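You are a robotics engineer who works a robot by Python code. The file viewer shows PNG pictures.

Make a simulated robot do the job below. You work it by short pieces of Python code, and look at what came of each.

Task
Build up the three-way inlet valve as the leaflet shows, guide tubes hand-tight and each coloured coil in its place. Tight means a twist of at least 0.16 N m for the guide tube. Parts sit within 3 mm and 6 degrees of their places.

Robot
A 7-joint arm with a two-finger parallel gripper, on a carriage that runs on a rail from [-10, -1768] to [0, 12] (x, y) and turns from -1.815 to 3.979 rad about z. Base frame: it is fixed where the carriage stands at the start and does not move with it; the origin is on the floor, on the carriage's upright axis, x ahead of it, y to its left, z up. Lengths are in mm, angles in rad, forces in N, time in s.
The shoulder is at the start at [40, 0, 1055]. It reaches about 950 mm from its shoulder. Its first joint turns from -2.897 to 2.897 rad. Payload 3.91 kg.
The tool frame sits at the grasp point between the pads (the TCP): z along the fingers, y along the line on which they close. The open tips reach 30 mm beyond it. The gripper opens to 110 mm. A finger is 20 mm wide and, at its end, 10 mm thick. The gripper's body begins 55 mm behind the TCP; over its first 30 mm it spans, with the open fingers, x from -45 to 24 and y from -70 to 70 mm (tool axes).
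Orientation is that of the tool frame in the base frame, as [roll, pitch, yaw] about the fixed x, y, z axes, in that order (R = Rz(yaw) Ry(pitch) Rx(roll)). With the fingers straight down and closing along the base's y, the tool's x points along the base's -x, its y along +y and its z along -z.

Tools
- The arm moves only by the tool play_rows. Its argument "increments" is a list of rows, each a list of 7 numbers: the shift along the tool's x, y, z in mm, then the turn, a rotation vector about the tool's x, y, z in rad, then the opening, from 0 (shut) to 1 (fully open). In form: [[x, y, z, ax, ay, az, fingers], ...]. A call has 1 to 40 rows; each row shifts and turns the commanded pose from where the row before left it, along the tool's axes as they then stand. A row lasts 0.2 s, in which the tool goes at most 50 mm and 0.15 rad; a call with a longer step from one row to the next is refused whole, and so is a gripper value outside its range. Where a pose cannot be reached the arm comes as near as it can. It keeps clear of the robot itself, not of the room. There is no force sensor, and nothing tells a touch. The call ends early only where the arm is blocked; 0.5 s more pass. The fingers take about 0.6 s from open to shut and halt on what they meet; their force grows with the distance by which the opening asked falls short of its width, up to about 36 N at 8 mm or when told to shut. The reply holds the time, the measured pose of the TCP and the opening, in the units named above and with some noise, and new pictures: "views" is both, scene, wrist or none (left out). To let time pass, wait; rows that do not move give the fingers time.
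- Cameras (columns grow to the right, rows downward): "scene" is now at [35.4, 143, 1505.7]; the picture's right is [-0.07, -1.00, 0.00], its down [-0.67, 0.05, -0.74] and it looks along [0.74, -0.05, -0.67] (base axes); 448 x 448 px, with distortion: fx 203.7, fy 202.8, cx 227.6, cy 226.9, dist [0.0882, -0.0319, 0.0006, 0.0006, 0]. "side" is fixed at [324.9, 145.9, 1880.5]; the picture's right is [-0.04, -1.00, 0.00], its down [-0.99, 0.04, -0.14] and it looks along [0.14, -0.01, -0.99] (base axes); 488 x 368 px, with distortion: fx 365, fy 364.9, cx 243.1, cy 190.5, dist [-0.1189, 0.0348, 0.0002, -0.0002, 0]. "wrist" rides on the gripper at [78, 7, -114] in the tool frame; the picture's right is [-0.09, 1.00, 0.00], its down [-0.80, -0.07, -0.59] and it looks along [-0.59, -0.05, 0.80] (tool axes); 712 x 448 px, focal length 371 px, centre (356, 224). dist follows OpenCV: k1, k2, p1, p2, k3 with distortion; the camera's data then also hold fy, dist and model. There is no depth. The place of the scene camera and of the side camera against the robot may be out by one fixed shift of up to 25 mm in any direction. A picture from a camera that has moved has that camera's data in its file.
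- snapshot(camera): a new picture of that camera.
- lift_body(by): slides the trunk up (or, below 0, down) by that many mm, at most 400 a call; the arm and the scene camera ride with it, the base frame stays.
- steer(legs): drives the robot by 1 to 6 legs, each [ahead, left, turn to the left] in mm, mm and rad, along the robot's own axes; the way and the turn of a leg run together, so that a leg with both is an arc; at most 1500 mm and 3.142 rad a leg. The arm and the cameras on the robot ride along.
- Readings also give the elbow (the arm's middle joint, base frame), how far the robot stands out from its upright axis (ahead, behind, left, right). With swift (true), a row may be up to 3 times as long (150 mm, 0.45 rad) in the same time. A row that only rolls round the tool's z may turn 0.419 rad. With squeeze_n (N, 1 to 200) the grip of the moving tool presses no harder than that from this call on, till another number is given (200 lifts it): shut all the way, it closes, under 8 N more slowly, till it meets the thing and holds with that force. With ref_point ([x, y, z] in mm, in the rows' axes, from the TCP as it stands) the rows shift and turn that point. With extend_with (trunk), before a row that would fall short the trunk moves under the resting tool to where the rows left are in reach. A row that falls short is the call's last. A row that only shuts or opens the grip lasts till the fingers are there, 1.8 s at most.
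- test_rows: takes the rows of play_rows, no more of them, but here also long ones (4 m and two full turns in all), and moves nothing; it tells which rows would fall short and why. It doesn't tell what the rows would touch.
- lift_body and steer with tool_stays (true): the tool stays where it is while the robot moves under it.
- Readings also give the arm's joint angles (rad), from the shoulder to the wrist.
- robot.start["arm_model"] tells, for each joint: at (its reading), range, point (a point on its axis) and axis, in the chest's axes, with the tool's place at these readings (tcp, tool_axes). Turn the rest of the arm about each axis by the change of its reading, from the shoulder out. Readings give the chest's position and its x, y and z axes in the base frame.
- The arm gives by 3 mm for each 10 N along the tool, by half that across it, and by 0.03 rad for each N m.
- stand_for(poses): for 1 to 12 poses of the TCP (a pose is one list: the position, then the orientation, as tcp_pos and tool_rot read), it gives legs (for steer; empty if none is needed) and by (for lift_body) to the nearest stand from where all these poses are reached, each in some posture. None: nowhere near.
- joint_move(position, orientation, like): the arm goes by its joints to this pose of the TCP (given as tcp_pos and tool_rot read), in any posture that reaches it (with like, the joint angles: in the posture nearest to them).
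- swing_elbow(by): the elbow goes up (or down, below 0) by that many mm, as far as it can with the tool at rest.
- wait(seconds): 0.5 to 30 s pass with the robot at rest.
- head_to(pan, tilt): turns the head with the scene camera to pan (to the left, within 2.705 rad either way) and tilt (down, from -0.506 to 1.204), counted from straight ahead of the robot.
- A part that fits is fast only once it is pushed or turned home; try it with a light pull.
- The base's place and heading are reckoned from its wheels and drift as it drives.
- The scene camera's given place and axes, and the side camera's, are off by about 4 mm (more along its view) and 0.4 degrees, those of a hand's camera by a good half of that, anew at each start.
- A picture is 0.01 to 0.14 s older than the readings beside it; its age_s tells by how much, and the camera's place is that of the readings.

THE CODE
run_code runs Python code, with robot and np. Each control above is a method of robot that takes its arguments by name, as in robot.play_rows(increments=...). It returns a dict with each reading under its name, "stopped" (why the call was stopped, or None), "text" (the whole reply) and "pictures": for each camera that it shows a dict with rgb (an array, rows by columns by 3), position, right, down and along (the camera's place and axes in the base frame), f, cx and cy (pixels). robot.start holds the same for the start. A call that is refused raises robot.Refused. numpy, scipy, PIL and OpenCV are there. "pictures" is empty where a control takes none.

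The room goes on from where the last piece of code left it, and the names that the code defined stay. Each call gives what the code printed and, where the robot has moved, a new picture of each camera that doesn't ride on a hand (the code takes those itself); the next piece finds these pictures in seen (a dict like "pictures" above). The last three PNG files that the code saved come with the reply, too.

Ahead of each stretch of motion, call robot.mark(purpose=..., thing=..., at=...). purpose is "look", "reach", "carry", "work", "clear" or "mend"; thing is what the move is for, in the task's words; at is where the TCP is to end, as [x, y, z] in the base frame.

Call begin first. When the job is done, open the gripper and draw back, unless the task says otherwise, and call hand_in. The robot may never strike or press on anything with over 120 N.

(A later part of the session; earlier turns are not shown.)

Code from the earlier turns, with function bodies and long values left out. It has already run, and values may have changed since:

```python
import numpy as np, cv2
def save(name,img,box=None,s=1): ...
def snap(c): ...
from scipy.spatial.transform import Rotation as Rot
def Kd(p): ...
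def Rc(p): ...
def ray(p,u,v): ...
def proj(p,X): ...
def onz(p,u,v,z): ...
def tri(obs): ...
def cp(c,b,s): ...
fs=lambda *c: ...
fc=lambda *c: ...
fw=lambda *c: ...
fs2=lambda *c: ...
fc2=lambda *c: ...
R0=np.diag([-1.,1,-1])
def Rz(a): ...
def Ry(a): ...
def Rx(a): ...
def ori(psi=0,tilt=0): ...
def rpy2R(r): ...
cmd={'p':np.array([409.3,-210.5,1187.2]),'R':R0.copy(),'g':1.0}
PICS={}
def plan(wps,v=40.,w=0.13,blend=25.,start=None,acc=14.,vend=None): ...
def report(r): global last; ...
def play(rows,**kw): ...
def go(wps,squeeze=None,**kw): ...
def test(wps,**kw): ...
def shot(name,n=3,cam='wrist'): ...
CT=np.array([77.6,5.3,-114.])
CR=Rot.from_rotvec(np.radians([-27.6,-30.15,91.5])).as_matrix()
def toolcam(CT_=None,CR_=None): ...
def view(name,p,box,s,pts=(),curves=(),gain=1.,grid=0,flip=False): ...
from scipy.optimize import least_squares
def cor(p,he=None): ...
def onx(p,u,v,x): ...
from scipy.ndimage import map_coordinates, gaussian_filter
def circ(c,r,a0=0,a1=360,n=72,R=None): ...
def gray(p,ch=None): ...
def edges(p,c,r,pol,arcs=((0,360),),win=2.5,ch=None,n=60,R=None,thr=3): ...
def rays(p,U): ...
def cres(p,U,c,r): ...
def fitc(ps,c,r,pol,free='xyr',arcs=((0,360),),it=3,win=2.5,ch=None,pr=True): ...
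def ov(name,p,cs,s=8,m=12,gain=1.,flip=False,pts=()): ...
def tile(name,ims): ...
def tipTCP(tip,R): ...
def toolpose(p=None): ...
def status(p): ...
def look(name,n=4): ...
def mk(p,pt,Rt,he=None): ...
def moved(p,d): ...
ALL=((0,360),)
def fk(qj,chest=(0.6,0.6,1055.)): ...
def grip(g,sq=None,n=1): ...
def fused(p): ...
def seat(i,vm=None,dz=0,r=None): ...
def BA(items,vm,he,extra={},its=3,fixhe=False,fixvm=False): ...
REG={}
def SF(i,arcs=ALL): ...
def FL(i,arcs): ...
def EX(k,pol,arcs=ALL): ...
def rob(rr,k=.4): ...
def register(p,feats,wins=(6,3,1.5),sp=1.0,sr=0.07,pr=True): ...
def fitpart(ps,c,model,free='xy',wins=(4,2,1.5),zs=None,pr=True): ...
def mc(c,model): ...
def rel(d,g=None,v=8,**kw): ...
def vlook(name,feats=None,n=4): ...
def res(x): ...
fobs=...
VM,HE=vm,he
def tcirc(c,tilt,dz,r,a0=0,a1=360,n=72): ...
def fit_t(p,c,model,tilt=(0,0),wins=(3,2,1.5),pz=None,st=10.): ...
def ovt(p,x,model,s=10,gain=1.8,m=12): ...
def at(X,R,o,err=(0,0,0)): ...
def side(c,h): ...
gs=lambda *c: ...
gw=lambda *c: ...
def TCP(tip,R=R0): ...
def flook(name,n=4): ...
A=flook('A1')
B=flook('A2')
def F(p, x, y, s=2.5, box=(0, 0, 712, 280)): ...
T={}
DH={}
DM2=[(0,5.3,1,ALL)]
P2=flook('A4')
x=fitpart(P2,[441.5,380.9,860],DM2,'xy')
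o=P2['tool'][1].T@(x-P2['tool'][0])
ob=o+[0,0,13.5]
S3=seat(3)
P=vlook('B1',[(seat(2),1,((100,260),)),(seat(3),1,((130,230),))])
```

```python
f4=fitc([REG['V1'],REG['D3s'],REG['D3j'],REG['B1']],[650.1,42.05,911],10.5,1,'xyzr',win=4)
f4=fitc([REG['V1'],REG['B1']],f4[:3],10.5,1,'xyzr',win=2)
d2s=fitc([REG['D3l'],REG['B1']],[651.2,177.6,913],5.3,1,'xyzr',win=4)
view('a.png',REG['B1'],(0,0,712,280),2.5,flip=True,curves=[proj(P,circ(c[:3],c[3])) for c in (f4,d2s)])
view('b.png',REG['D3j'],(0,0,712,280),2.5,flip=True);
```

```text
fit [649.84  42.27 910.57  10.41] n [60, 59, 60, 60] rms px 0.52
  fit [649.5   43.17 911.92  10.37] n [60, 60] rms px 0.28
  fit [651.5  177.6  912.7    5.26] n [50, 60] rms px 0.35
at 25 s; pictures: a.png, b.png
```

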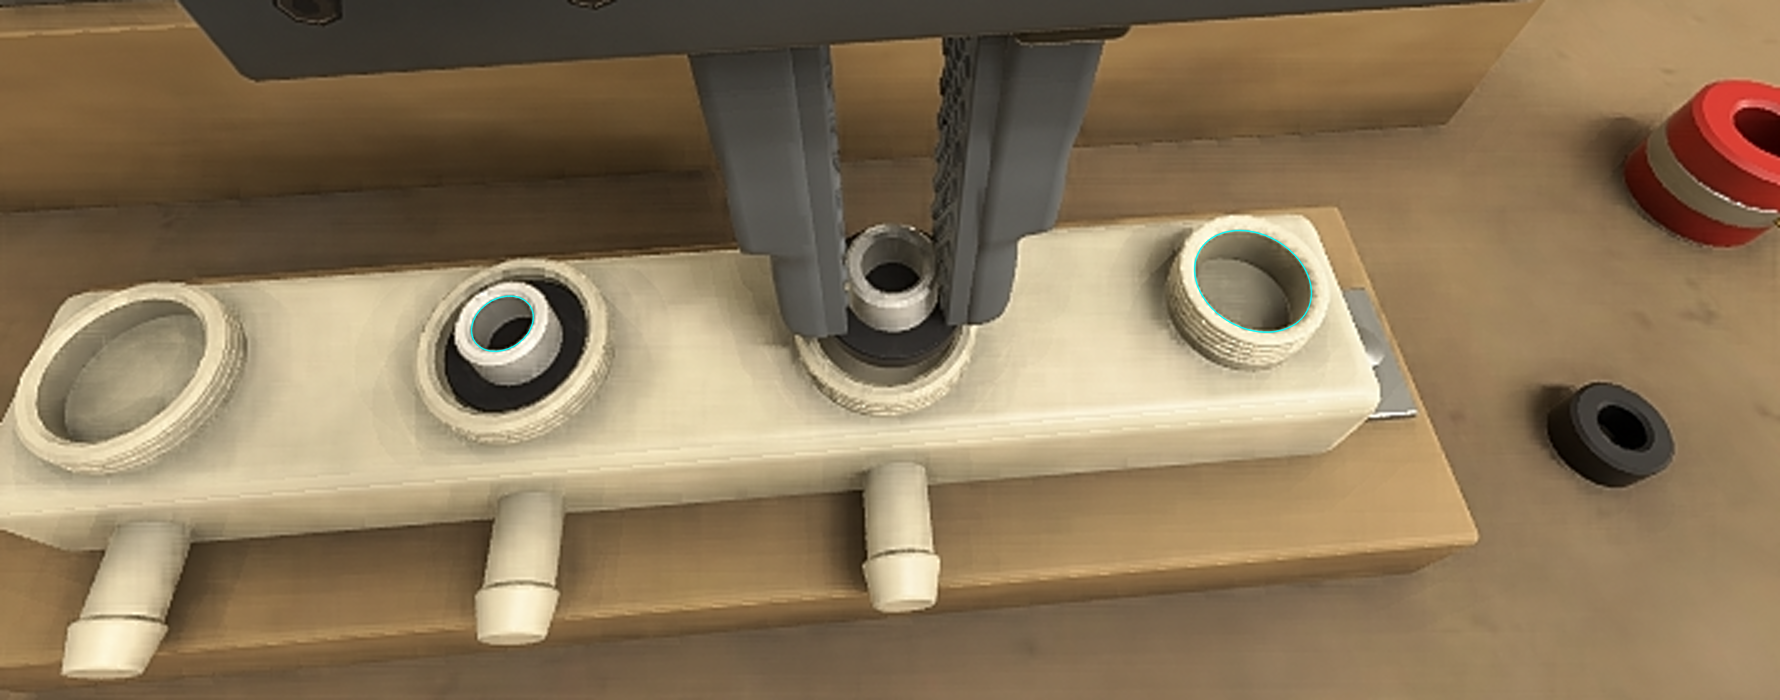

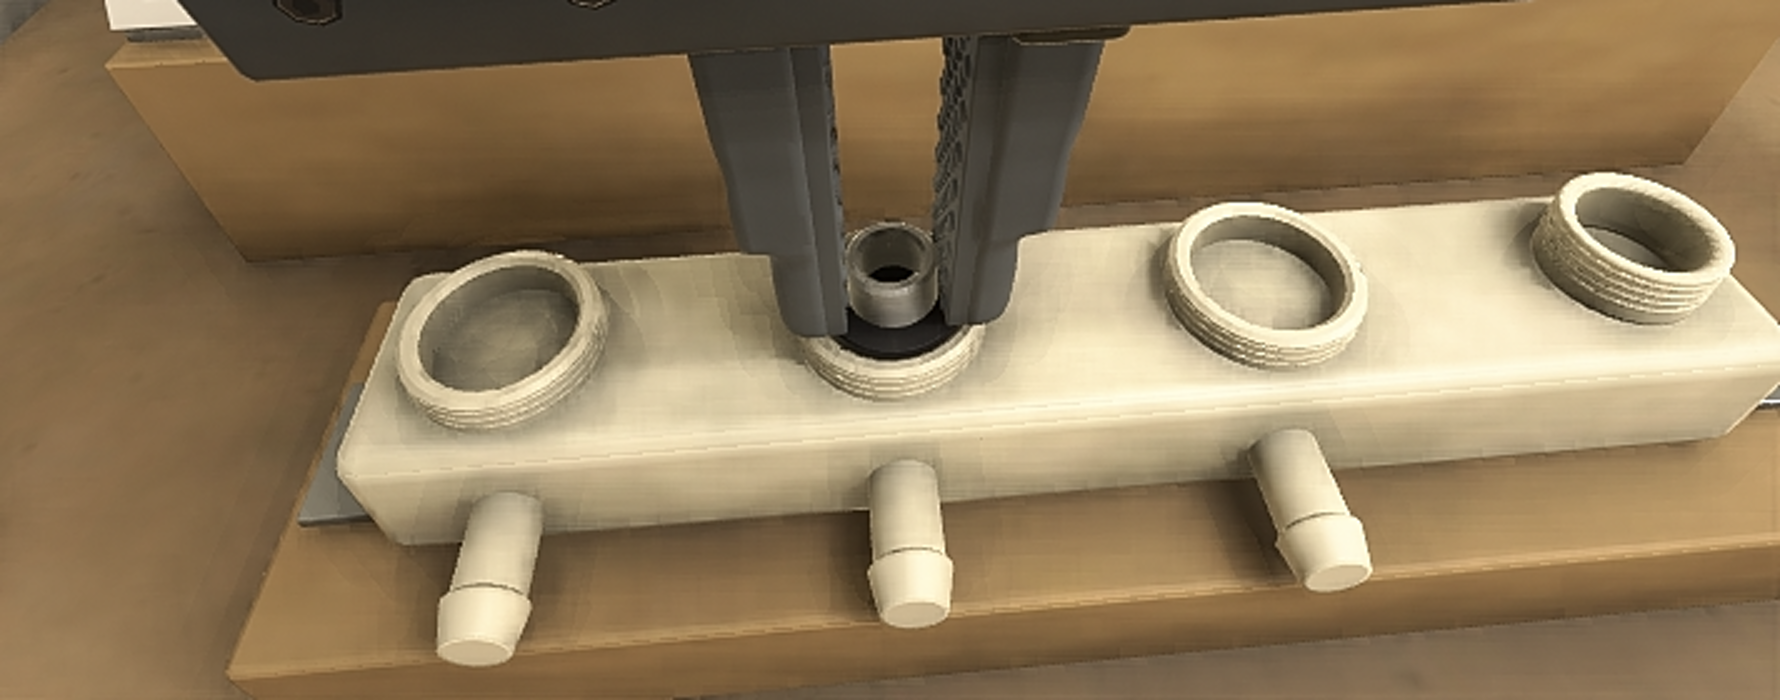

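```python
def fproj(p,X):
    Xc=(np.atleast_2d(X)-p['position'])@np.array([p['right'],p['down'],p['along']]).T
    return Xc[:,:2]/Xc[:,2:]*p['f']+[p['cx']-PP0,p['cy']-PP0]
PP0=0.
def cedges(p,X,pol,win,g=None,thr=3):
    """edges along the left normal of the projected polyline; pol 0 = any"""
    g=gaussian_filter(gray(p),0.5) if g is None else g
    U=fproj(p,X);Tn=np.gradient(U,axis=0);N=np.c_[Tn[:,1],-Tn[:,0]];N/=np.linalg.norm(N,axis=1)[:,None]
    s=np.arange(-win-.5,win+.51,.1);ss=s[5:-5];I=[];M=[]
    for j,(u,nn) in enumerate(zip(U,N)):
        Pp=u+s[:,None]*nn
        if Pp.min()<1 or Pp[:,0].max()>g.shape[1]-2 or Pp[:,1].max()>g.shape[0]-2 or occl(p,u): continue
        v=map_coordinates(g,[Pp[:,1],Pp[:,0]],order=1); d=(v[10:]-v[:-10])*pol if pol else abs(v[10:]-v[:-10]); k=np.argmax(d)
        if d[k]<thr or k==0 or k==len(d)-1: continue
        wgt=(d-d[k]*.7)*((d>d[k]*.7)&(abs(ss-ss[k])<1.0)); I.append(j);M.append(u+nn*(ss*wgt).sum()/wgt.sum())
    I=np.array(I,int); return I,np.array(M).reshape(-1,2),N[I]
def occl(p,u):
    w=p['read']['grip_width']/2*2.39; c=353+(u[1]-147)*.07
    if u[1]>272-u[0]*.05: return True
    return u[1]>140-(u[0]-353)*.08 and w-12<abs(u[0]-c)<w+32+max(u[1]-147,0)*.45
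def V2W(X,vm): return np.atleast_2d(X)@Rz(vm[3]).T+vm[:3]
# landmark parameters: barb z, shaft r, end x, end r, body front x, body bottom z, inlet y, inlet z, inlet r
LM=np.array([-21.,6.,-48.,5.5,-21.,-35.,-135.8,4.6,10.4])
def marks(p,vm,lm,seats=(),inlet=True):
    out=[]; Rv=Rz(vm[3]); c=Rv.T@(p['position']-vm[:3])
    for i in (1,2,3):
        y=(2-i)*vm[4]; d=np.array([c[1]-y,c[2]-lm[0]]);L=np.linalg.norm(d);a0=np.arctan2(d[1],d[0]);da=np.arccos(lm[1]/L)
        for sg in(1,-1):
            a=a0+sg*da; xs=np.linspace(-37,-30,6)[::sg]
            out.append((V2W(np.c_[xs,0*xs+y+lm[1]*np.cos(a),0*xs+lm[0]+lm[1]*np.sin(a)],vm),1))
        a=a0+np.pi+np.radians(np.linspace(-50,50,10))
        out.append((V2W(np.c_[0*a+lm[2],y+lm[3]*np.cos(a),lm[0]+lm[3]*np.sin(a)],vm),-1))
    if inlet: out.append((V2W(circ([0,lm[6],lm[7]],lm[8],0,351,40),vm),-1))
    for i,(a0,a1) in seats:
        out.append((V2W(circ([0,(2-i)*vm[4],0],vm[5],a0,a1,int((a1-a0)/9)),vm),-1))
    return out
def tri_show(p,x,y): return None
j=REG['D3j'];b=REG['B1']
print(tri([F(j,912,611),F(b,511,632)]),tri([F(j,1338,575),F(b,904,604)]),tri([F(j,909,549),F(b,521,586)]))
print(tri([F(j,1730,437),F(b,1329,452)]))
view('a.png',j,(100,0,600,160),3.5,flip=True,curves=[fproj(j,X) for X,_ in marks(j,VM,LM,[(1,(0,351))])]);
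```

```text
(array([607.27, 178.63, 882.42]), [0.4, 0.4]) (array([605.84, 110.46, 884.16]), [0.2, 0.2]) (array([614.9 , 177.74, 885.06]), [0.7, 0.7])
(array([627.9 ,  21.78, 874.61]), [0.5, 0.5])
at 25 s; pictures: a.png
```

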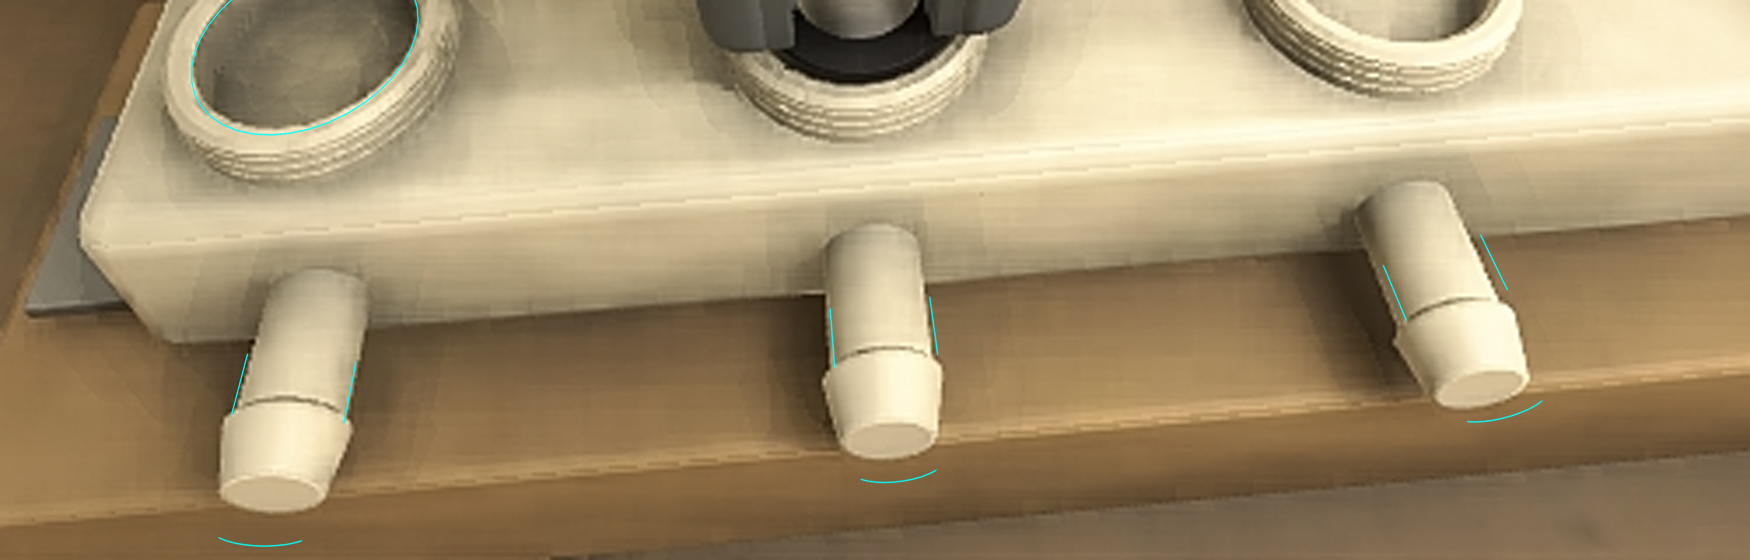

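```python
def cedges(p,X,pol,inside,win,g,thr=3):
    U=fproj(p,X);Tn=np.gradient(U,axis=0);N=np.c_[Tn[:,1],-Tn[:,0]];N/=np.linalg.norm(N,axis=1)[:,None]
    N*=np.sign(((U-fproj(p,inside))*N).sum(1))[:,None]
    s=np.arange(-win-.5,win+.51,.1);ss=s[5:-5];I=[];M=[]
    for j,(u,nn) in enumerate(zip(U,N)):
        Pp=u+s[:,None]*nn
        if Pp.min()<1 or Pp[:,0].max()>g.shape[1]-2 or Pp[:,1].max()>g.shape[0]-2 or occl(p,u): continue
        v=map_coordinates(g,[Pp[:,1],Pp[:,0]],order=1); d=(v[10:]-v[:-10])*pol if pol else abs(v[10:]-v[:-10]); k=np.argmax(d)
        if d[k]<thr or k==0 or k==len(d)-1: continue
        wgt=(d-d[k]*.7)*((d>d[k]*.7)&(abs(ss-ss[k])<1.0)); I.append(j);M.append(u+nn*(ss*wgt).sum()/wgt.sum())
    I=np.array(I,int); return I,np.array(M).reshape(-1,2),N[I]
LM=np.array([-22.5,6.,-44.5,5.5,-22.5,-32.,-135.8,4.6,10.4])
def marks(p,vm,lm,seats=(),inlet=True):
    out=[]; Rv=Rz(vm[3]); c=Rv.T@(p['position']-vm[:3])
    for i in (1,2,3):
        y=(2-i)*vm[4]; d=np.array([c[1]-y,c[2]-lm[0]]);L=np.linalg.norm(d);a0=np.arctan2(d[1],d[0]);da=np.arccos(lm[1]/L)
        for sg in(1,-1):
            a=a0+sg*da; xs=np.linspace(-34,-30,5)
            out.append((V2W(np.c_[xs,0*xs+y+lm[1]*np.cos(a),0*xs+lm[0]+lm[1]*np.sin(a)],vm),-1,V2W([-32,y,lm[0]],vm)))
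        a=a0+np.pi+np.radians(np.linspace(-50,50,10))
        out.append((V2W(np.c_[0*a+lm[2],y+lm[3]*np.cos(a),lm[0]+lm[3]*np.sin(a)],vm),-1,V2W([-38,y,lm[0]],vm)))
    for y0 in (34,-34,-102,-130):
        ys=y0+np.linspace(-12,12,6); out.append((V2W(np.c_[0*ys+lm[4],ys,0*ys+lm[5]],vm),-1,V2W([lm[4],y0,lm[5]+10],vm)))
    if inlet: out.append((V2W(circ([0,lm[6],lm[7]],lm[8],0,351,40),vm),1,V2W([0,lm[6],lm[7]],vm)))
    for i,(a0,a1) in seats:
        out.append((V2W(circ([0,(2-i)*vm[4],0],vm[5],a0,a1,int((a1-a0)/9)),vm),1,V2W([0,(2-i)*vm[4],0],vm)))
    return out
def mres(p,M,E): return np.concatenate([((fproj(p,m[0][e[0]])-e[1])*e[2]).sum(1) for m,e in zip(M,E) if len(e[0])]+[[]])
FULL=(0,351);NEAR=(110,250)
def BA2(items,vm,lm,he,wins=(4,2,1.5),PRI=None):
    names=list(items); pri={k:fused(PICS[k]) for k in names}; G={k:gaussian_filter(PICS[k]['rgb'][...,2]*.6+PICS[k]['rgb'][...,1]*.4,.5) for k in names}
    D={k:np.r_[REG[k]['tool'][0]-pri[k]['tool'][0],np.degrees(Rot.from_matrix(REG[k]['tool'][1]@pri[k]['tool'][1].T).as_rotvec())] for k in names}
    def cam(k,d,he):
        pt,Rt=pri[k]['tool']; return mk(pri[k],pt+d[:3],Rot.from_rotvec(np.radians(d[3:])).as_matrix()@Rt,he)
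    lm0=lm.copy();vm0=vm.copy()
    for w in wins:
        E={}
        for k in names:
            c=cam(k,D[k],he); E[k]=[cedges(c,*m,w,G[k]) for m in marks(c,vm,lm,*items[k])]
        un=lambda x:(x[:7],x[7:13],x[13:22],{k:x[22+6*i:28+6*i] for i,k in enumerate(names)})
        def Fn(x,det=False):
            v,h,l,d=un(x);out=[]
            for k in names:
                c=cam(k,d[k],h); rr=mres(c,marks(c,v,l,*items[k]),E[k])
                if det: print(k,'med %.2f'%np.median(abs(rr)),len(rr),'d',d[k],'tool-cmd',c['tool'][0]-c['cmd'][0])
                out+=[rob(rr),d[k][:3]/.5,d[k][3:]/.06]
            tc=toolcam(CT+h[:3],CR@Rot.from_rotvec(np.radians(h[3:])).as_matrix())
            out+=[(fproj(tc,np.array([X for X,uv in fobs]))-[uv for X,uv in fobs]).ravel()/0.6,h[:3]/2.5,h[3:]/.25,(l-lm0)/5,[(v[6]-vm0[6])*10]]
            return np.concatenate(out)
        s=least_squares(Fn,np.r_[vm,he,lm,np.concatenate([D[k] for k in names])]); vm,he,lm,D=un(s.x)
    Fn(s.x,True); sd_=np.sqrt(np.diag(np.linalg.pinv(s.jac.T@s.jac)))
    print('vm',vm,'+-',sd_[:7]);print('he',he,'+-',sd_[7:13]);print('lm',lm,'+-',sd_[13:22])
    for k in names: REG[k]=cam(k,D[k],he)
    return vm,lm,he
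I2={'w0':([(2,FULL),(3,(30,200))],False),'V1':([(1,FULL),(2,FULL),(3,FULL)],True),'D3h':([(1,FULL),(2,FULL)],True),'D3s':([(1,FULL),(3,FULL),(2,(130,230))],True),'D3j':([(1,FULL),(3,FULL)],True),'B1':([(1,FULL),(2,NEAR),(3,(130,230))],True),'A1':([(1,NEAR),(2,NEAR)],False)}
vm,lm,he=BA2(I2,VM,LM,HE)
view('a.png',REG['B1'],(0,0,712,200),2.5,flip=True,curves=[fproj(REG['B1'],m[0]) for m in marks(REG['B1'],vm,lm,*I2['B1'])]);
```

```text
w0 med 0.15 112 d [-0.    0.12  0.14  0.02 -0.01  0.01] tool-cmd [-0.22  0.25  0.11]
V1 med 0.17 187 d [ 0.31  0.28 -0.04  0.02 -0.02  0.01] tool-cmd [ 0.54  0.44 -0.81]
D3h med 0.18 73 d [-0.08 -0.4   0.02  0.01  0.   -0.02] tool-cmd [0.16 0.02 0.88]
D3s med 0.15 200 d [-0.07 -0.41 -0.24 -0.01 -0.   -0.01] tool-cmd [-0.02 -0.37 -1.48]
D3j med 0.18 202 d [-0.27  0.08 -0.14 -0.    0.01  0.  ] tool-cmd [ 0.53 -0.66  0.37]
B1 med 0.19 187 d [ 0.02  0.13  0.3  -0.04  0.01  0.02] tool-cmd [-0.07 -1.14 -0.72]
A1 med 0.22 65 d [ 0.1   0.2  -0.03  0.   -0.    0.01] tool-cmd [-0.26  0.62  0.2 ]
vm [650.81 177.89 906.39  -0.39  67.9   13.41   6.88] +- [0.36 0.23 0.47 0.07 0.16 0.04 0.1 ]
he [-1.44  1.62  0.89 -0.17  0.17 -0.07] +- [0.28 0.18 0.32 0.1  0.06 0.06]
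lm [ -22.89    5.99  -44.88    5.27  -21.64  -32.91 -135.94    4.08   10.47] +- [0.13 0.04 0.17 0.29 0.15 0.27 0.33 0.13 0.05]
at 25 s; pictures: a.png
```

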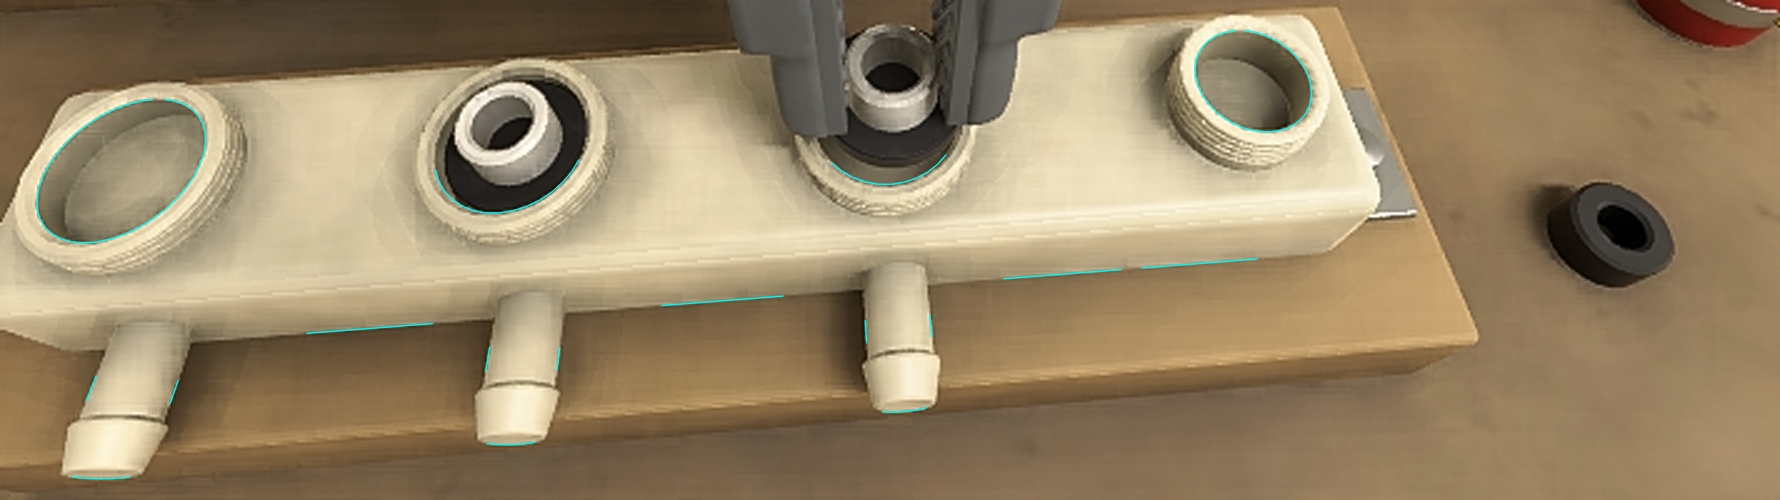

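```python
VM,LM,HE=vm,lm,he
def seat(i,vm=None,dz=0,r=None):
    vm=VM if vm is None else vm
    return np.r_[V2W([0,(2-i)*vm[4],dz],vm)[0],vm[5] if r is None else r]
SEATS=[];INLET=True
def reg2(p,seats=None,inlet=None,wins=(6,3,1.5),sp=1.0,sr=0.06,pr=True):
    seats=SEATS if seats is None else seats; inlet=INLET if inlet is None else inlet
    g=gaussian_filter(p['rgb'][...,2]*.6+p['rgb'][...,1]*.4,.5); d=np.zeros(6)
    for w in wins:
        q=moved(p,d);E=[cedges(q,*m,w,g) for m in marks(q,VM,LM,seats,inlet)]
        def f(x):
            q=moved(p,x); return np.r_[rob(mres(q,marks(q,VM,LM,seats,inlet),E)),x[:3]/sp,x[3:]/sr]
        s=least_squares(f,d);d=s.x
    q=moved(p,d);rr=mres(q,marks(q,VM,LM,seats,inlet),E)
    if pr: print('  reg d',d,'n',len(rr),'med %.2f'%np.median(abs(rr)),'tool',q['tool'][0],'-cmd',q['tool'][0]-p['cmd'][0],'rot-cmd',np.degrees(Rot.from_matrix(q['tool'][1]@p['cmd'][1].T).as_rotvec()))
    return q
def vlook(name,n=4,**kw):
    q=reg2(fused(shot(name,n)),**kw);REG[name]=q;return q
def inhand(P,o,model):
    pt,Rt=P['tool']; x=fitpart(P,pt+Rt@o,model,'xy'); o2=Rt.T@(x-pt); print('  in tool',o2); return o2
def W(P,o): return P['tool'][0]+P['tool'][1]@np.array(o)
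P=REG['B1']; o=inhand(P,o,DM2); ob=o+[0,0,13.5]
S1,S2,S3=seat(1),seat(2),seat(3); FLOOR=VM[2]-VM[6]
d=np.r_[S3[:2],FLOOR]-W(P,ob); print(d)
go([(cmd['p']+[d[0],d[1],-3],None,0),(cmd['p']+d+[0,0,-1],None,0)],v=4,blend=2)
SEATS=[(1,FULL),(2,NEAR)]
P=vlook('B2'); o2=inhand(P,o,DM2); print('bottom',W(P,ob),'floor',FLOOR)
view('a.png',P,(290,90,420,210),7,flip=True);
```

```text
part [650.51 108.76 924.78] n [[55]] med 0.15
  in tool [ 0.16 -0.03 25.19]
[ -0.16   1.29 -11.77]
t 26.4 tcp [651.5 109.2 938.8] err [ 0.92 -2.13  0.88] rot err deg [-0.32 -0.12  0.21] grip 15.2 q [-0.471, 0.831, -0.489, 1.342, 0.401, 1.063, -0.077] elbow [317.0, 119.3, 1288.4] chest 1054.7  
  reg d [-0.4   0.03 -0.05 -0.02  0.01 -0.02] n 168 med 0.15 tool [650.85 110.29 938.27] -cmd [ 0.27 -1.04  0.35] rot-cmd [-0.3  -0.16  0.08]
  part [650.78 110.13 913.08] n [[54]] med 0.18
  in tool [ 0.14 -0.02 25.19]
bottom [650.79 110.06 899.58] floor 899.5143648310296
at 26 s; pictures: scene, side, a.png
```

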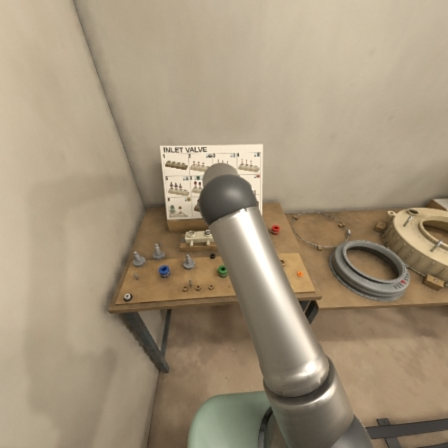

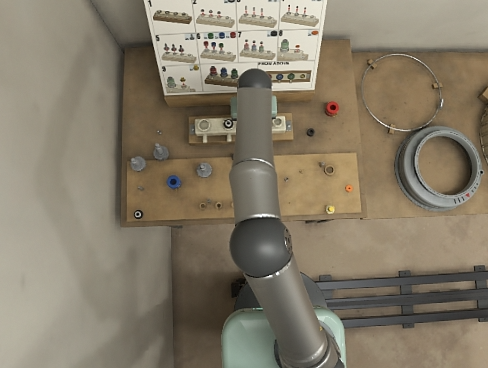

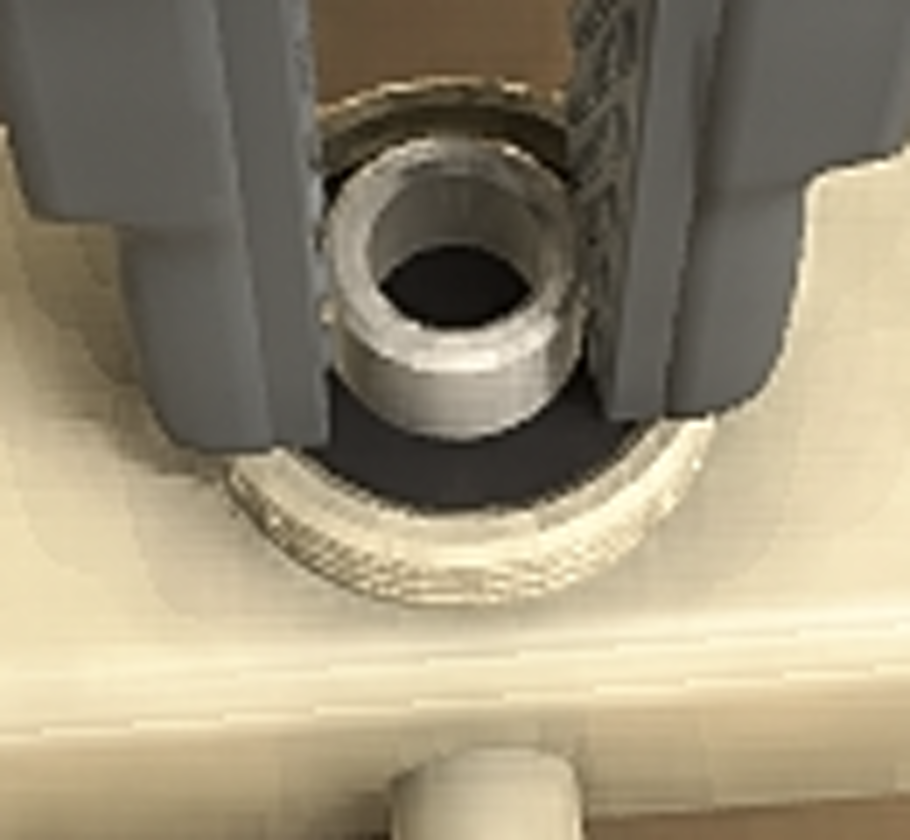

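```python
robot.mark(purpose='clear',thing='diaphragm',at=list(cmd['p']+[0,0,40]))
grip(0.27)
d1=np.array([416.2,445.3,859.8])
robot.mark(purpose='reach',thing='diaphragm',at=list(TCP([d1[0],d1[1],855])))
wp=[(cmd['p']+[0,0,45],None,0.28),(TCP([450,400,955]),ori(75),0.28),(TCP([d1[0],d1[1],905]),ori(85),0.28),(TCP([d1[0],d1[1],872]),ori(85),0.28,14)]
go(wp,blend=35)
P=flook('C1')
x=fitpart(P,d1,DM2,'xy',wins=(6,3,1.5))
view('a.png',P,(0,0,712,280),2.5,flip=True,curves=[proj(P,circ(x,5.3))]);
```

```text
t 26.9 tcp [648.7 111.3 938.9] err [-1.88 -0.03  0.98] rot err deg [ 0.21 -0.34  0.09] grip 30.2 q [-0.469, 0.827, -0.485, 1.349, 0.407, 1.059, -0.08] elbow [316.8, 122.4, 1286.5] chest 1054.8  
t 30.8 tcp [417.4 444.9 901.6] err [ 1.2 -0.4 -0.4] rot err deg [ 0.    0.03 -0.11] grip 30.2 q [-0.967, 0.747, -0.147, 1.531, 0.129, 0.876, -0.707] elbow [205.9, 230.7, 1309.3] chest 1054.7  
  fused-cmd [ 0.64 -0.29 -0.72] [-0.08  0.03 -0.05]
  part [415.39 444.28 859.8 ] n [[60]] med 0.18
at 31 s; pictures: scene, side, a.png
```

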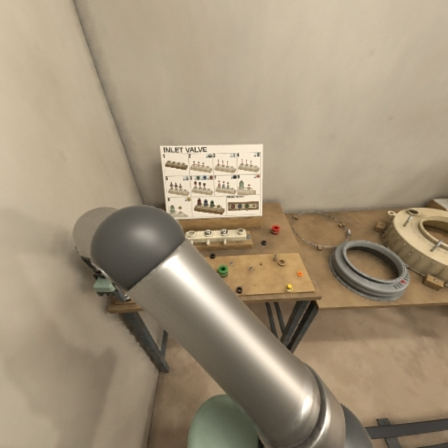

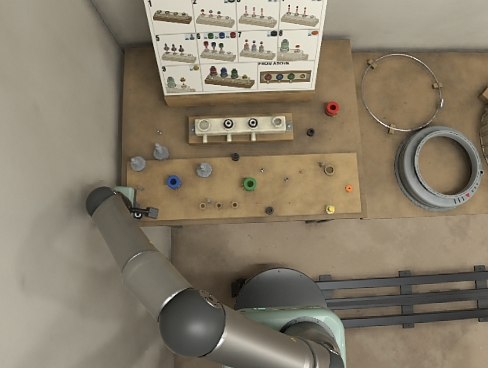

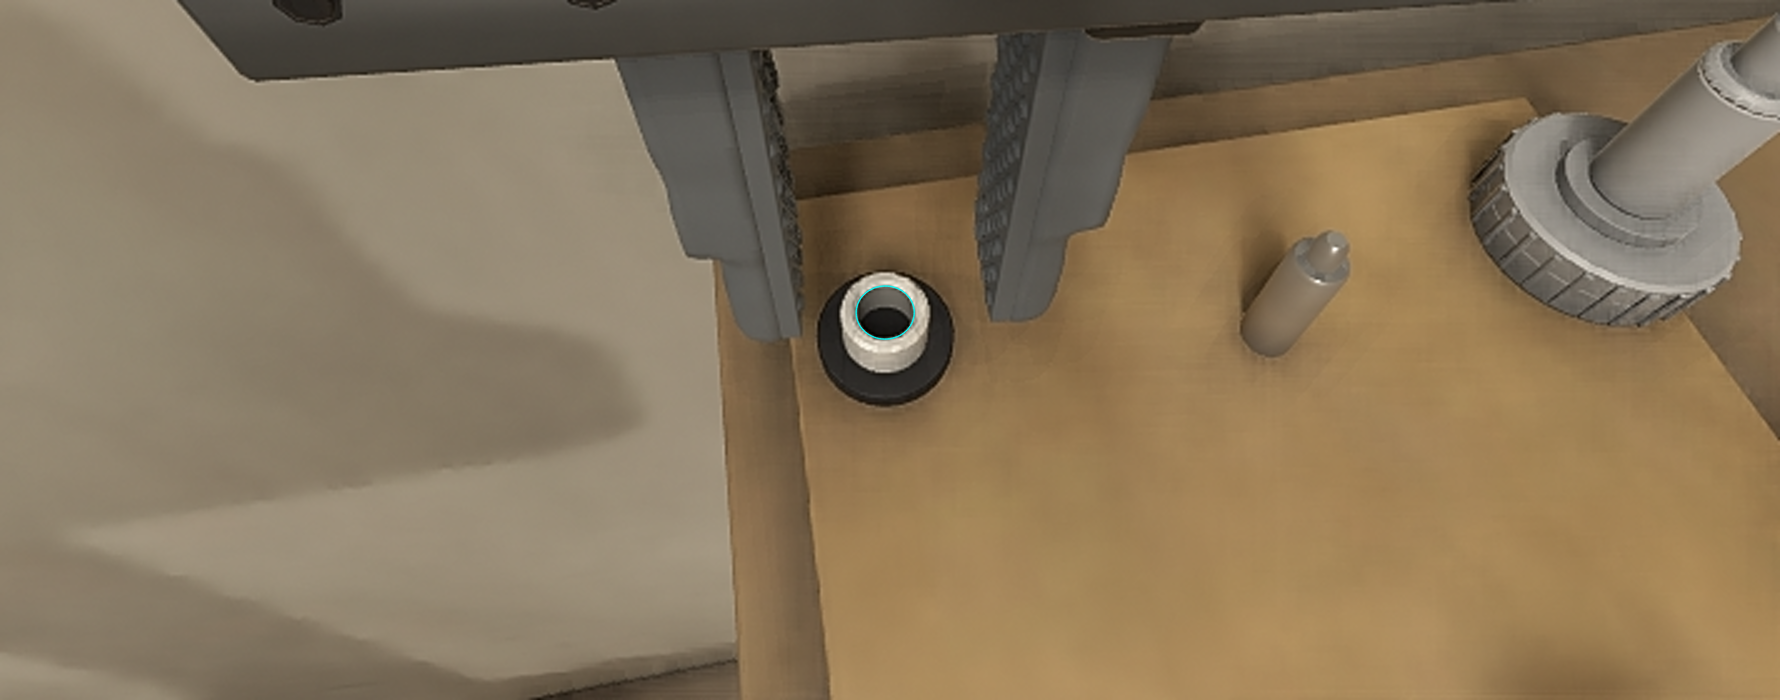

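```python
print('wall foot',onz(*F(P,735,660),0),onz(*F(P,540,697),0))
def descend_to(P,x,tipz,g,v=12):
    e=P['tool'][0]-cmd['p']; return go([(np.r_[x[0]-e[0],x[1]-e[1],tipz+30-e[2]*.5],None,g)],v=v)
descend_to(P,x,854.8,0.28)
P=flook('C2'); x=fitpart(P,x,DM2,'xy'); print('in tool',P['tool'][1].T@(x-P['tool'][0]))
grip(0,18)
P=flook('C3'); o=inhand(P,P['tool'][1].T@(x-P['tool'][0]),DM2); ob=o+[0,0,13.5]
robot.mark(purpose='carry',thing='diaphragm',at=list(at([S1[0],S1[1],FLOOR],R0,ob)))
go([(cmd['p']+[0,-5,100],None,0),(TCP([480,370,960]),ori(60),0),(at([S1[0]-10,S1[1]+10,945],R0,ob),R0,0),(at([S1[0],S1[1],912],R0,ob),R0,0,10)],blend=35)
SEATS=[(1,(130,230)),(2,NEAR),(3,NEAR)]
P=vlook('C4'); o=inhand(P,o,DM2); ob=o+[0,0,13.5]; d=np.r_[S1[:2],FLOOR]-W(P,ob); print(d)
view('a.png',P,(0,0,712,280),2.5,flip=True,curves=[fproj(P,m[0]) for m in marks(P,VM,LM,SEATS)]);
```

```text
wall foot [278.25 521.54   0.  ] [ 94.86 522.66   0.  ]
t 31.7 tcp [416.1 445.  885.6] err [1.35 0.43 0.44] rot err deg [ 0.    0.03 -0.11] grip 30.2 q [-0.963, 0.768, -0.14, 1.539, 0.131, 0.845, -0.707] elbow [207.2, 236.6, 1302.1] chest 1054.6  
  fused-cmd [1.06 0.45 0.46] [-0.03  0.04 -0.09]
  part [415.16 444.69 859.8 ] n [[59]] med 0.15
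in tool [ 0.37  0.6  25.82]
t 32.7 tcp [415.9 443.8 884.2] err [ 1.15 -0.77 -0.96] rot err deg [ 0.12  0.02 -0.05] grip 15.1 q [-0.963, 0.768, -0.14, 1.541, 0.131, 0.843, -0.707] elbow [207.2, 236.6, 1302.1] chest 1054.6  
  fused-cmd [ 0.93 -0.08 -0.25] [-0.01  0.05 -0.06]
  part [415.59 443.96 859.8 ] n [[59]] med 0.19
  in tool [ 0.54  0.02 25.11]
t 37.3 tcp [652.5 245.9 950.6] err [ 0.69  0.13 -0.01] rot err deg [-0.15  0.06  0.21] grip 15.0 q [-0.627, 0.925, -0.483, 1.119, 0.408, 1.189, 0.155] elbow [313.1, 173.2, 1256.3] chest 1055.9  
  reg d [-0.2  -0.58 -0.68  0.02  0.02 -0.03] n 117 med 0.16 tool [652.02 245.13 949.74] -cmd [ 0.21 -0.64 -0.87] rot-cmd [-0.12  0.05  0.2 ]
  part [651.52 245.07 924.63] n [[49]] med 0.20
  in tool [ 0.48  0.   25.11]
[ -0.23   0.74 -11.62]
at 37 s; pictures: scene, side, a.png
```

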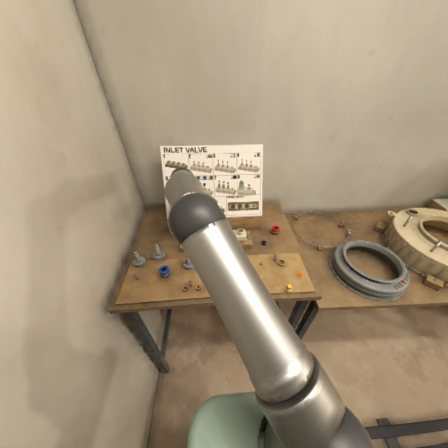

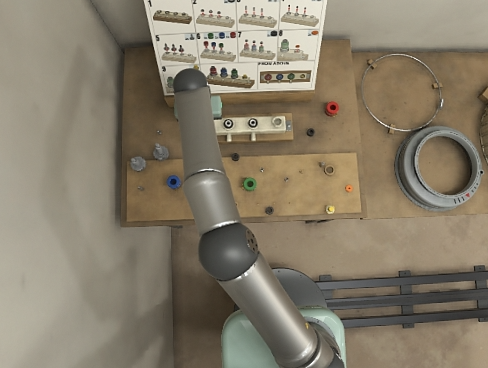

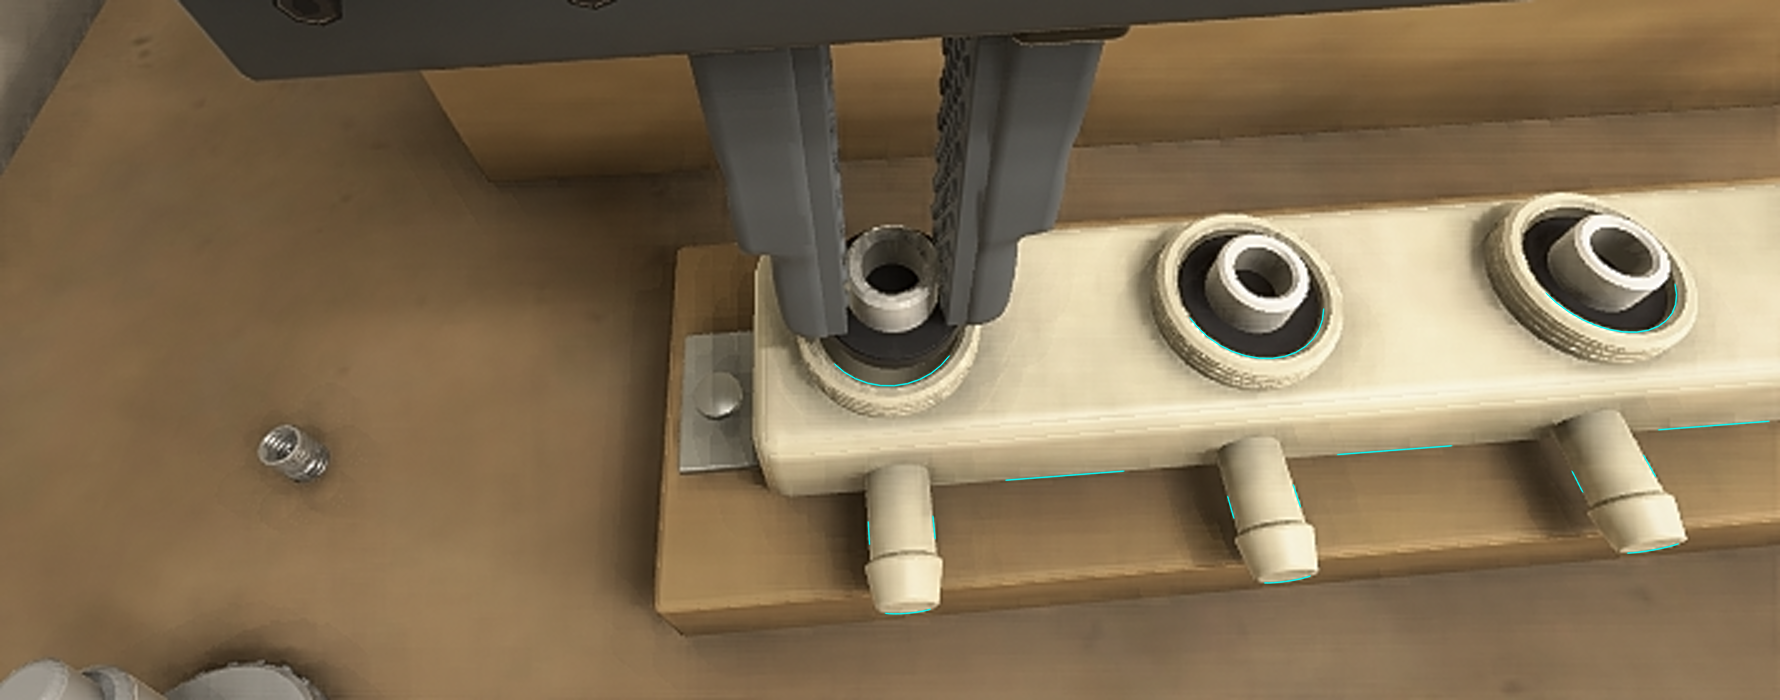

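```python
go([(cmd['p']+[d[0],d[1],-3],None,0),(cmd['p']+d+[0,0,-1],None,0)],v=4,blend=2)
SEATS=[(2,NEAR),(3,NEAR)]
P=vlook('C5'); o2=inhand(P,o,DM2); print('bottom',W(P,ob),'floor',FLOOR)
view('a.png',P,(290,90,420,210),6,flip=True)
C1=REG['C1'];A=REG['A1']
tile('b.png',[view(None,C1,(160,125,230,200),10,grid=10),view(None,A,(440,160,490,215),12,grid=10)])
```

```text
t 38.4 tcp [652.7 246.7 939.1] err [1.12 0.19 1.11] rot err deg [-0.15  0.06  0.21] grip 15.0 q [-0.627, 0.939, -0.478, 1.126, 0.412, 1.169, 0.155] elbow [313.8, 176.8, 1253.8] chest 1055.9  
  reg d [-0.08 -0.37 -0.31 -0.   -0.   -0.02] n 103 med 0.15 tool [651.93 246.23 938.3 ] -cmd [ 0.35 -0.28  0.31] rot-cmd [-0.14  0.08  0.21]
  part [651.42 246.17 913.19] n [[49]] med 0.20
  in tool [ 0.48  0.   25.11]
bottom [651.4  246.13 899.69] floor 899.5143648310296
at 38 s; pictures: scene, side, a.png, b.png
```

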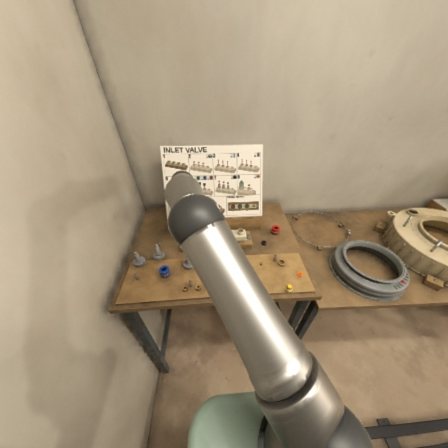

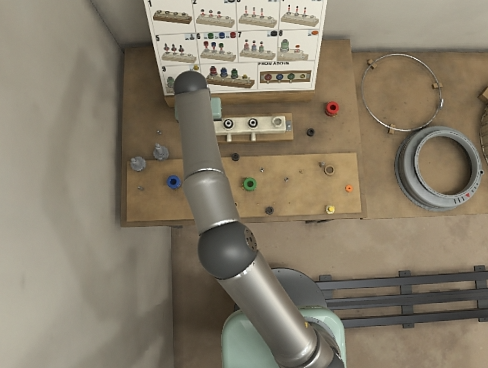

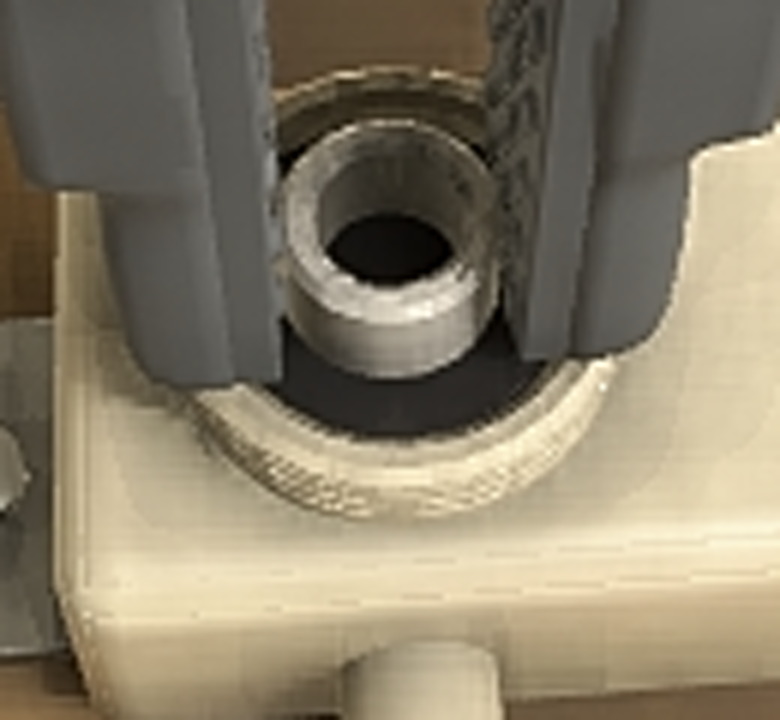

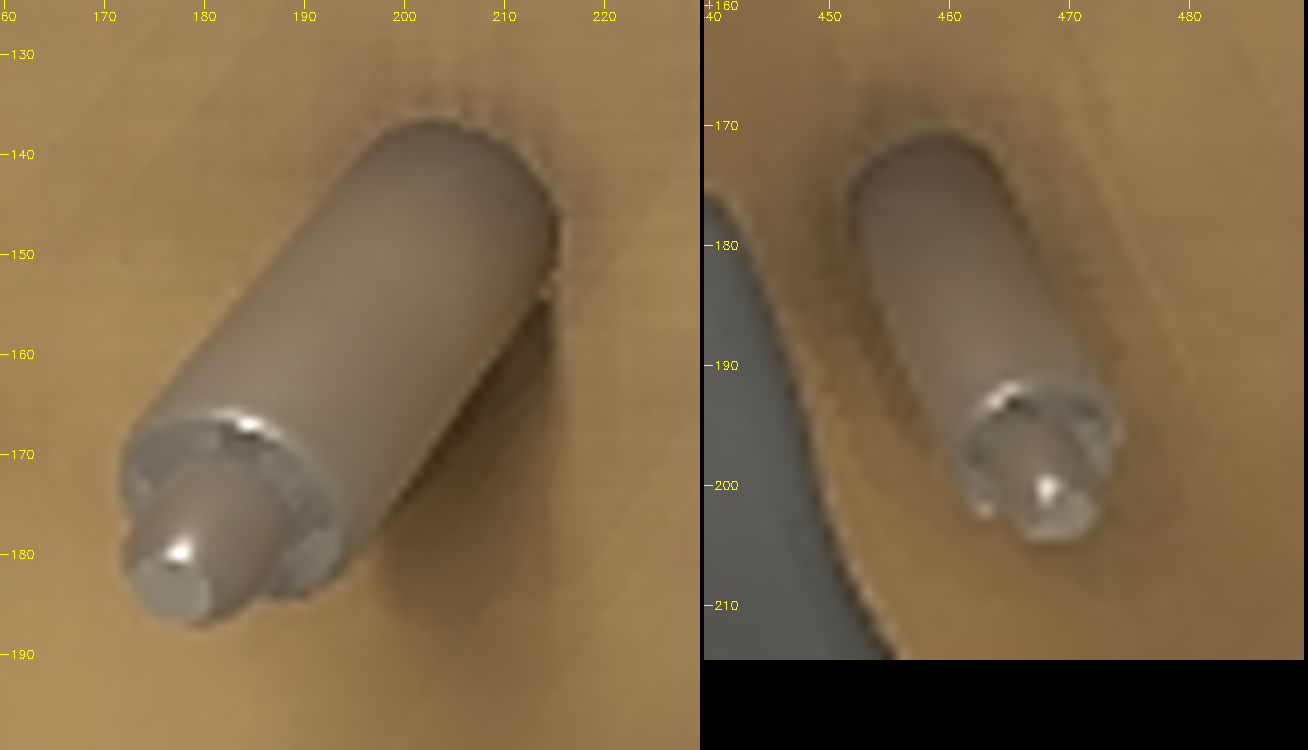

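```python
print('pin top',tri([(C1,176.8,183.9),(A,469.0,202.6)]),'shoulder',tri([(C1,182.5,175.4),(A,467.6,197.5)]))
def cgrad(p): return [gaussian_filter(p['rgb'][...,i],.5) for i in range(3)]
def cedges3(p,X,pol,inside,win,G,thr=3,oc=False):
    U=fproj(p,X);Tn=np.gradient(U,axis=0);N=np.c_[Tn[:,1],-Tn[:,0]];N/=np.linalg.norm(N,axis=1)[:,None]
    N*=np.sign(((U-fproj(p,inside))*N).sum(1))[:,None]
    s=np.arange(-win-.5,win+.51,.1);ss=s[5:-5];I=[];M=[];H,Wd=G[0].shape
    for j,(u,nn) in enumerate(zip(U,N)):
        Pp=u+s[:,None]*nn
        if Pp.min()<1 or Pp[:,0].max()>Wd-2 or Pp[:,1].max()>H-2 or (oc and occl(p,u)): continue
        v=np.array([map_coordinates(g,[Pp[:,1],Pp[:,0]],order=1) for g in G]); dv=v[:,10:]-v[:,:-10]
        if isinstance(pol,tuple): d=np.array(pol)@dv
        elif pol: d=dv.mean(0)*pol
        else: d=np.linalg.norm(dv,axis=0)/1.7
        k=np.argmax(d)
        if d[k]<thr or k==0 or k==len(d)-1: continue
        wgt=(d-d[k]*.7)*((d>d[k]*.7)&(abs(ss-ss[k])<1.0)); I.append(j);M.append(u+nn*(ss*wgt).sum()/wgt.sum())
    I=np.array(I,int); return I,np.array(M).reshape(-1,2),N[I]
def rev(p,c,model,Rp=None):
    """model items: ('c',z,r,a0,a1,pol) arc, 0 deg = towards the camera; ('s',z0,z1,r,pol[,sides]) side lines"""
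    Rp=np.eye(3) if Rp is None else Rp
    d=Rp.T@(p['position']-c); az=np.degrees(np.arctan2(d[1],d[0])); L=np.hypot(d[0],d[1]); out=[]
    for m in model:
        if m[0]=='c':
            X=circ([0,0,m[1]],m[2],az+m[3],az+m[4],max(int((m[4]-m[3])/10),4)); out.append((X@Rp.T+c,m[5],np.array([0,0,m[1]])@Rp.T+c))
        else:
            da=np.arccos(min(m[3]/L,1))
            for sg in (m[5] if len(m)>5 else (1,-1)):
                a=np.radians(az)+sg*da; zs=np.linspace(m[1],m[2],max(int(abs(m[2]-m[1])/1.5),3))
                out.append((np.c_[0*zs+m[3]*np.cos(a),0*zs+m[3]*np.sin(a),zs]@Rp.T+c,m[4],np.array([0,0,zs.mean()])@Rp.T+c))
    return out
def fitrev(ps,c,mf,par=(),free='xy',wins=(4,2,1.5),zs=None,tilt=None,pr=True,oc=False,ps_=2.):
    """mf(par)->model. returns c,par,tilt"""
    if isinstance(ps,dict): ps=[ps]
    x=np.r_[np.array(c,float)[:3],0,0,par]; x0=x.copy()
    idx=['xyz'.index(k) for k in free]+([3,4] if tilt else [])+list(range(5,len(x))); G=[cgrad(p) for p in ps]
    M=lambda p,y:rev(p,y[:3],mf(y[5:]) if callable(mf) else mf,Ry(y[3])@Rx(y[4]))
    for w in wins:
        E=[[cedges3(p,*m,w,g,oc=oc) for m in M(p,x)] for p,g in zip(ps,G)]
        def f(v,raw=False):
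            y=x.copy();y[idx]=v; rr=np.concatenate([mres(p,M(p,y),e) for p,e in zip(ps,E)])
            return rr if raw else np.r_[rob(rr),[(y[2]-x0[2])/zs] if zs else [],y[3:5]/(tilt or 1),(y[5:]-x0[5:])/ps_]
        s=least_squares(f,x[idx]);x[idx]=s.x
    rr=f(s.x,True)
    if pr: print('  rev',x[:3],'tilt',x[3:5],'par',x[5:],'n',len(rr),'med %.2f'%np.median(abs(rr)),'+-',np.sqrt(np.diag(np.linalg.pinv(s.jac.T@s.jac))))
    global CURV
    CURV=[[fproj(p,m[0]) for m in M(p,x)] for p in ps]
    return x[:3].copy(),x[5:].copy(),x[3:5].copy()
def showrev(name,ps,s=8,m=12,gain=1.):
    if isinstance(ps,dict): ps=[ps]
    ims=[]
    for p,C in zip(ps,CURV):
        A_=np.vstack(C); ims.append(view(None,p,(*(A_.min(0)-m),*(A_.max(0)+m)),s,curves=C,gain=gain,flip=True))
    if name: tile(name,ims)
    return ims
TR=846.3
YB=(0.5,0.3,-0.8)   # outward: towards the wood's yellow
PLm=lambda q:[('c',0.3,q[0],-80,80,0),('s',3,q[1]-3,q[0],0),('c',q[1],q[0],100,130,0),('c',q[1],q[0],230,260,0),('c',q[2],q[3],120,240,0)]
c,q,_=fitrev([C1,A],[490,434.5,TR],PLm,[4.6,28,35,2.0],'xyz',zs=.5)
showrev('a.png',[C1,A],10); plA=c;PLq=q
```

```text
pin top (array([489.83, 434.27, 881.19]), [0.2, 0.2]) shoulder (array([488.46, 433.04, 877.09]), [0.5, 0.5])
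  rev [488.87 433.35 846.43] tilt [0. 0.] par [ 5.   28.43 34.78  2.55] n 124 med 0.23 +- [0.18 0.16 0.37 0.06 0.46 0.82 0.52]
at 38 s; pictures: a.png
```

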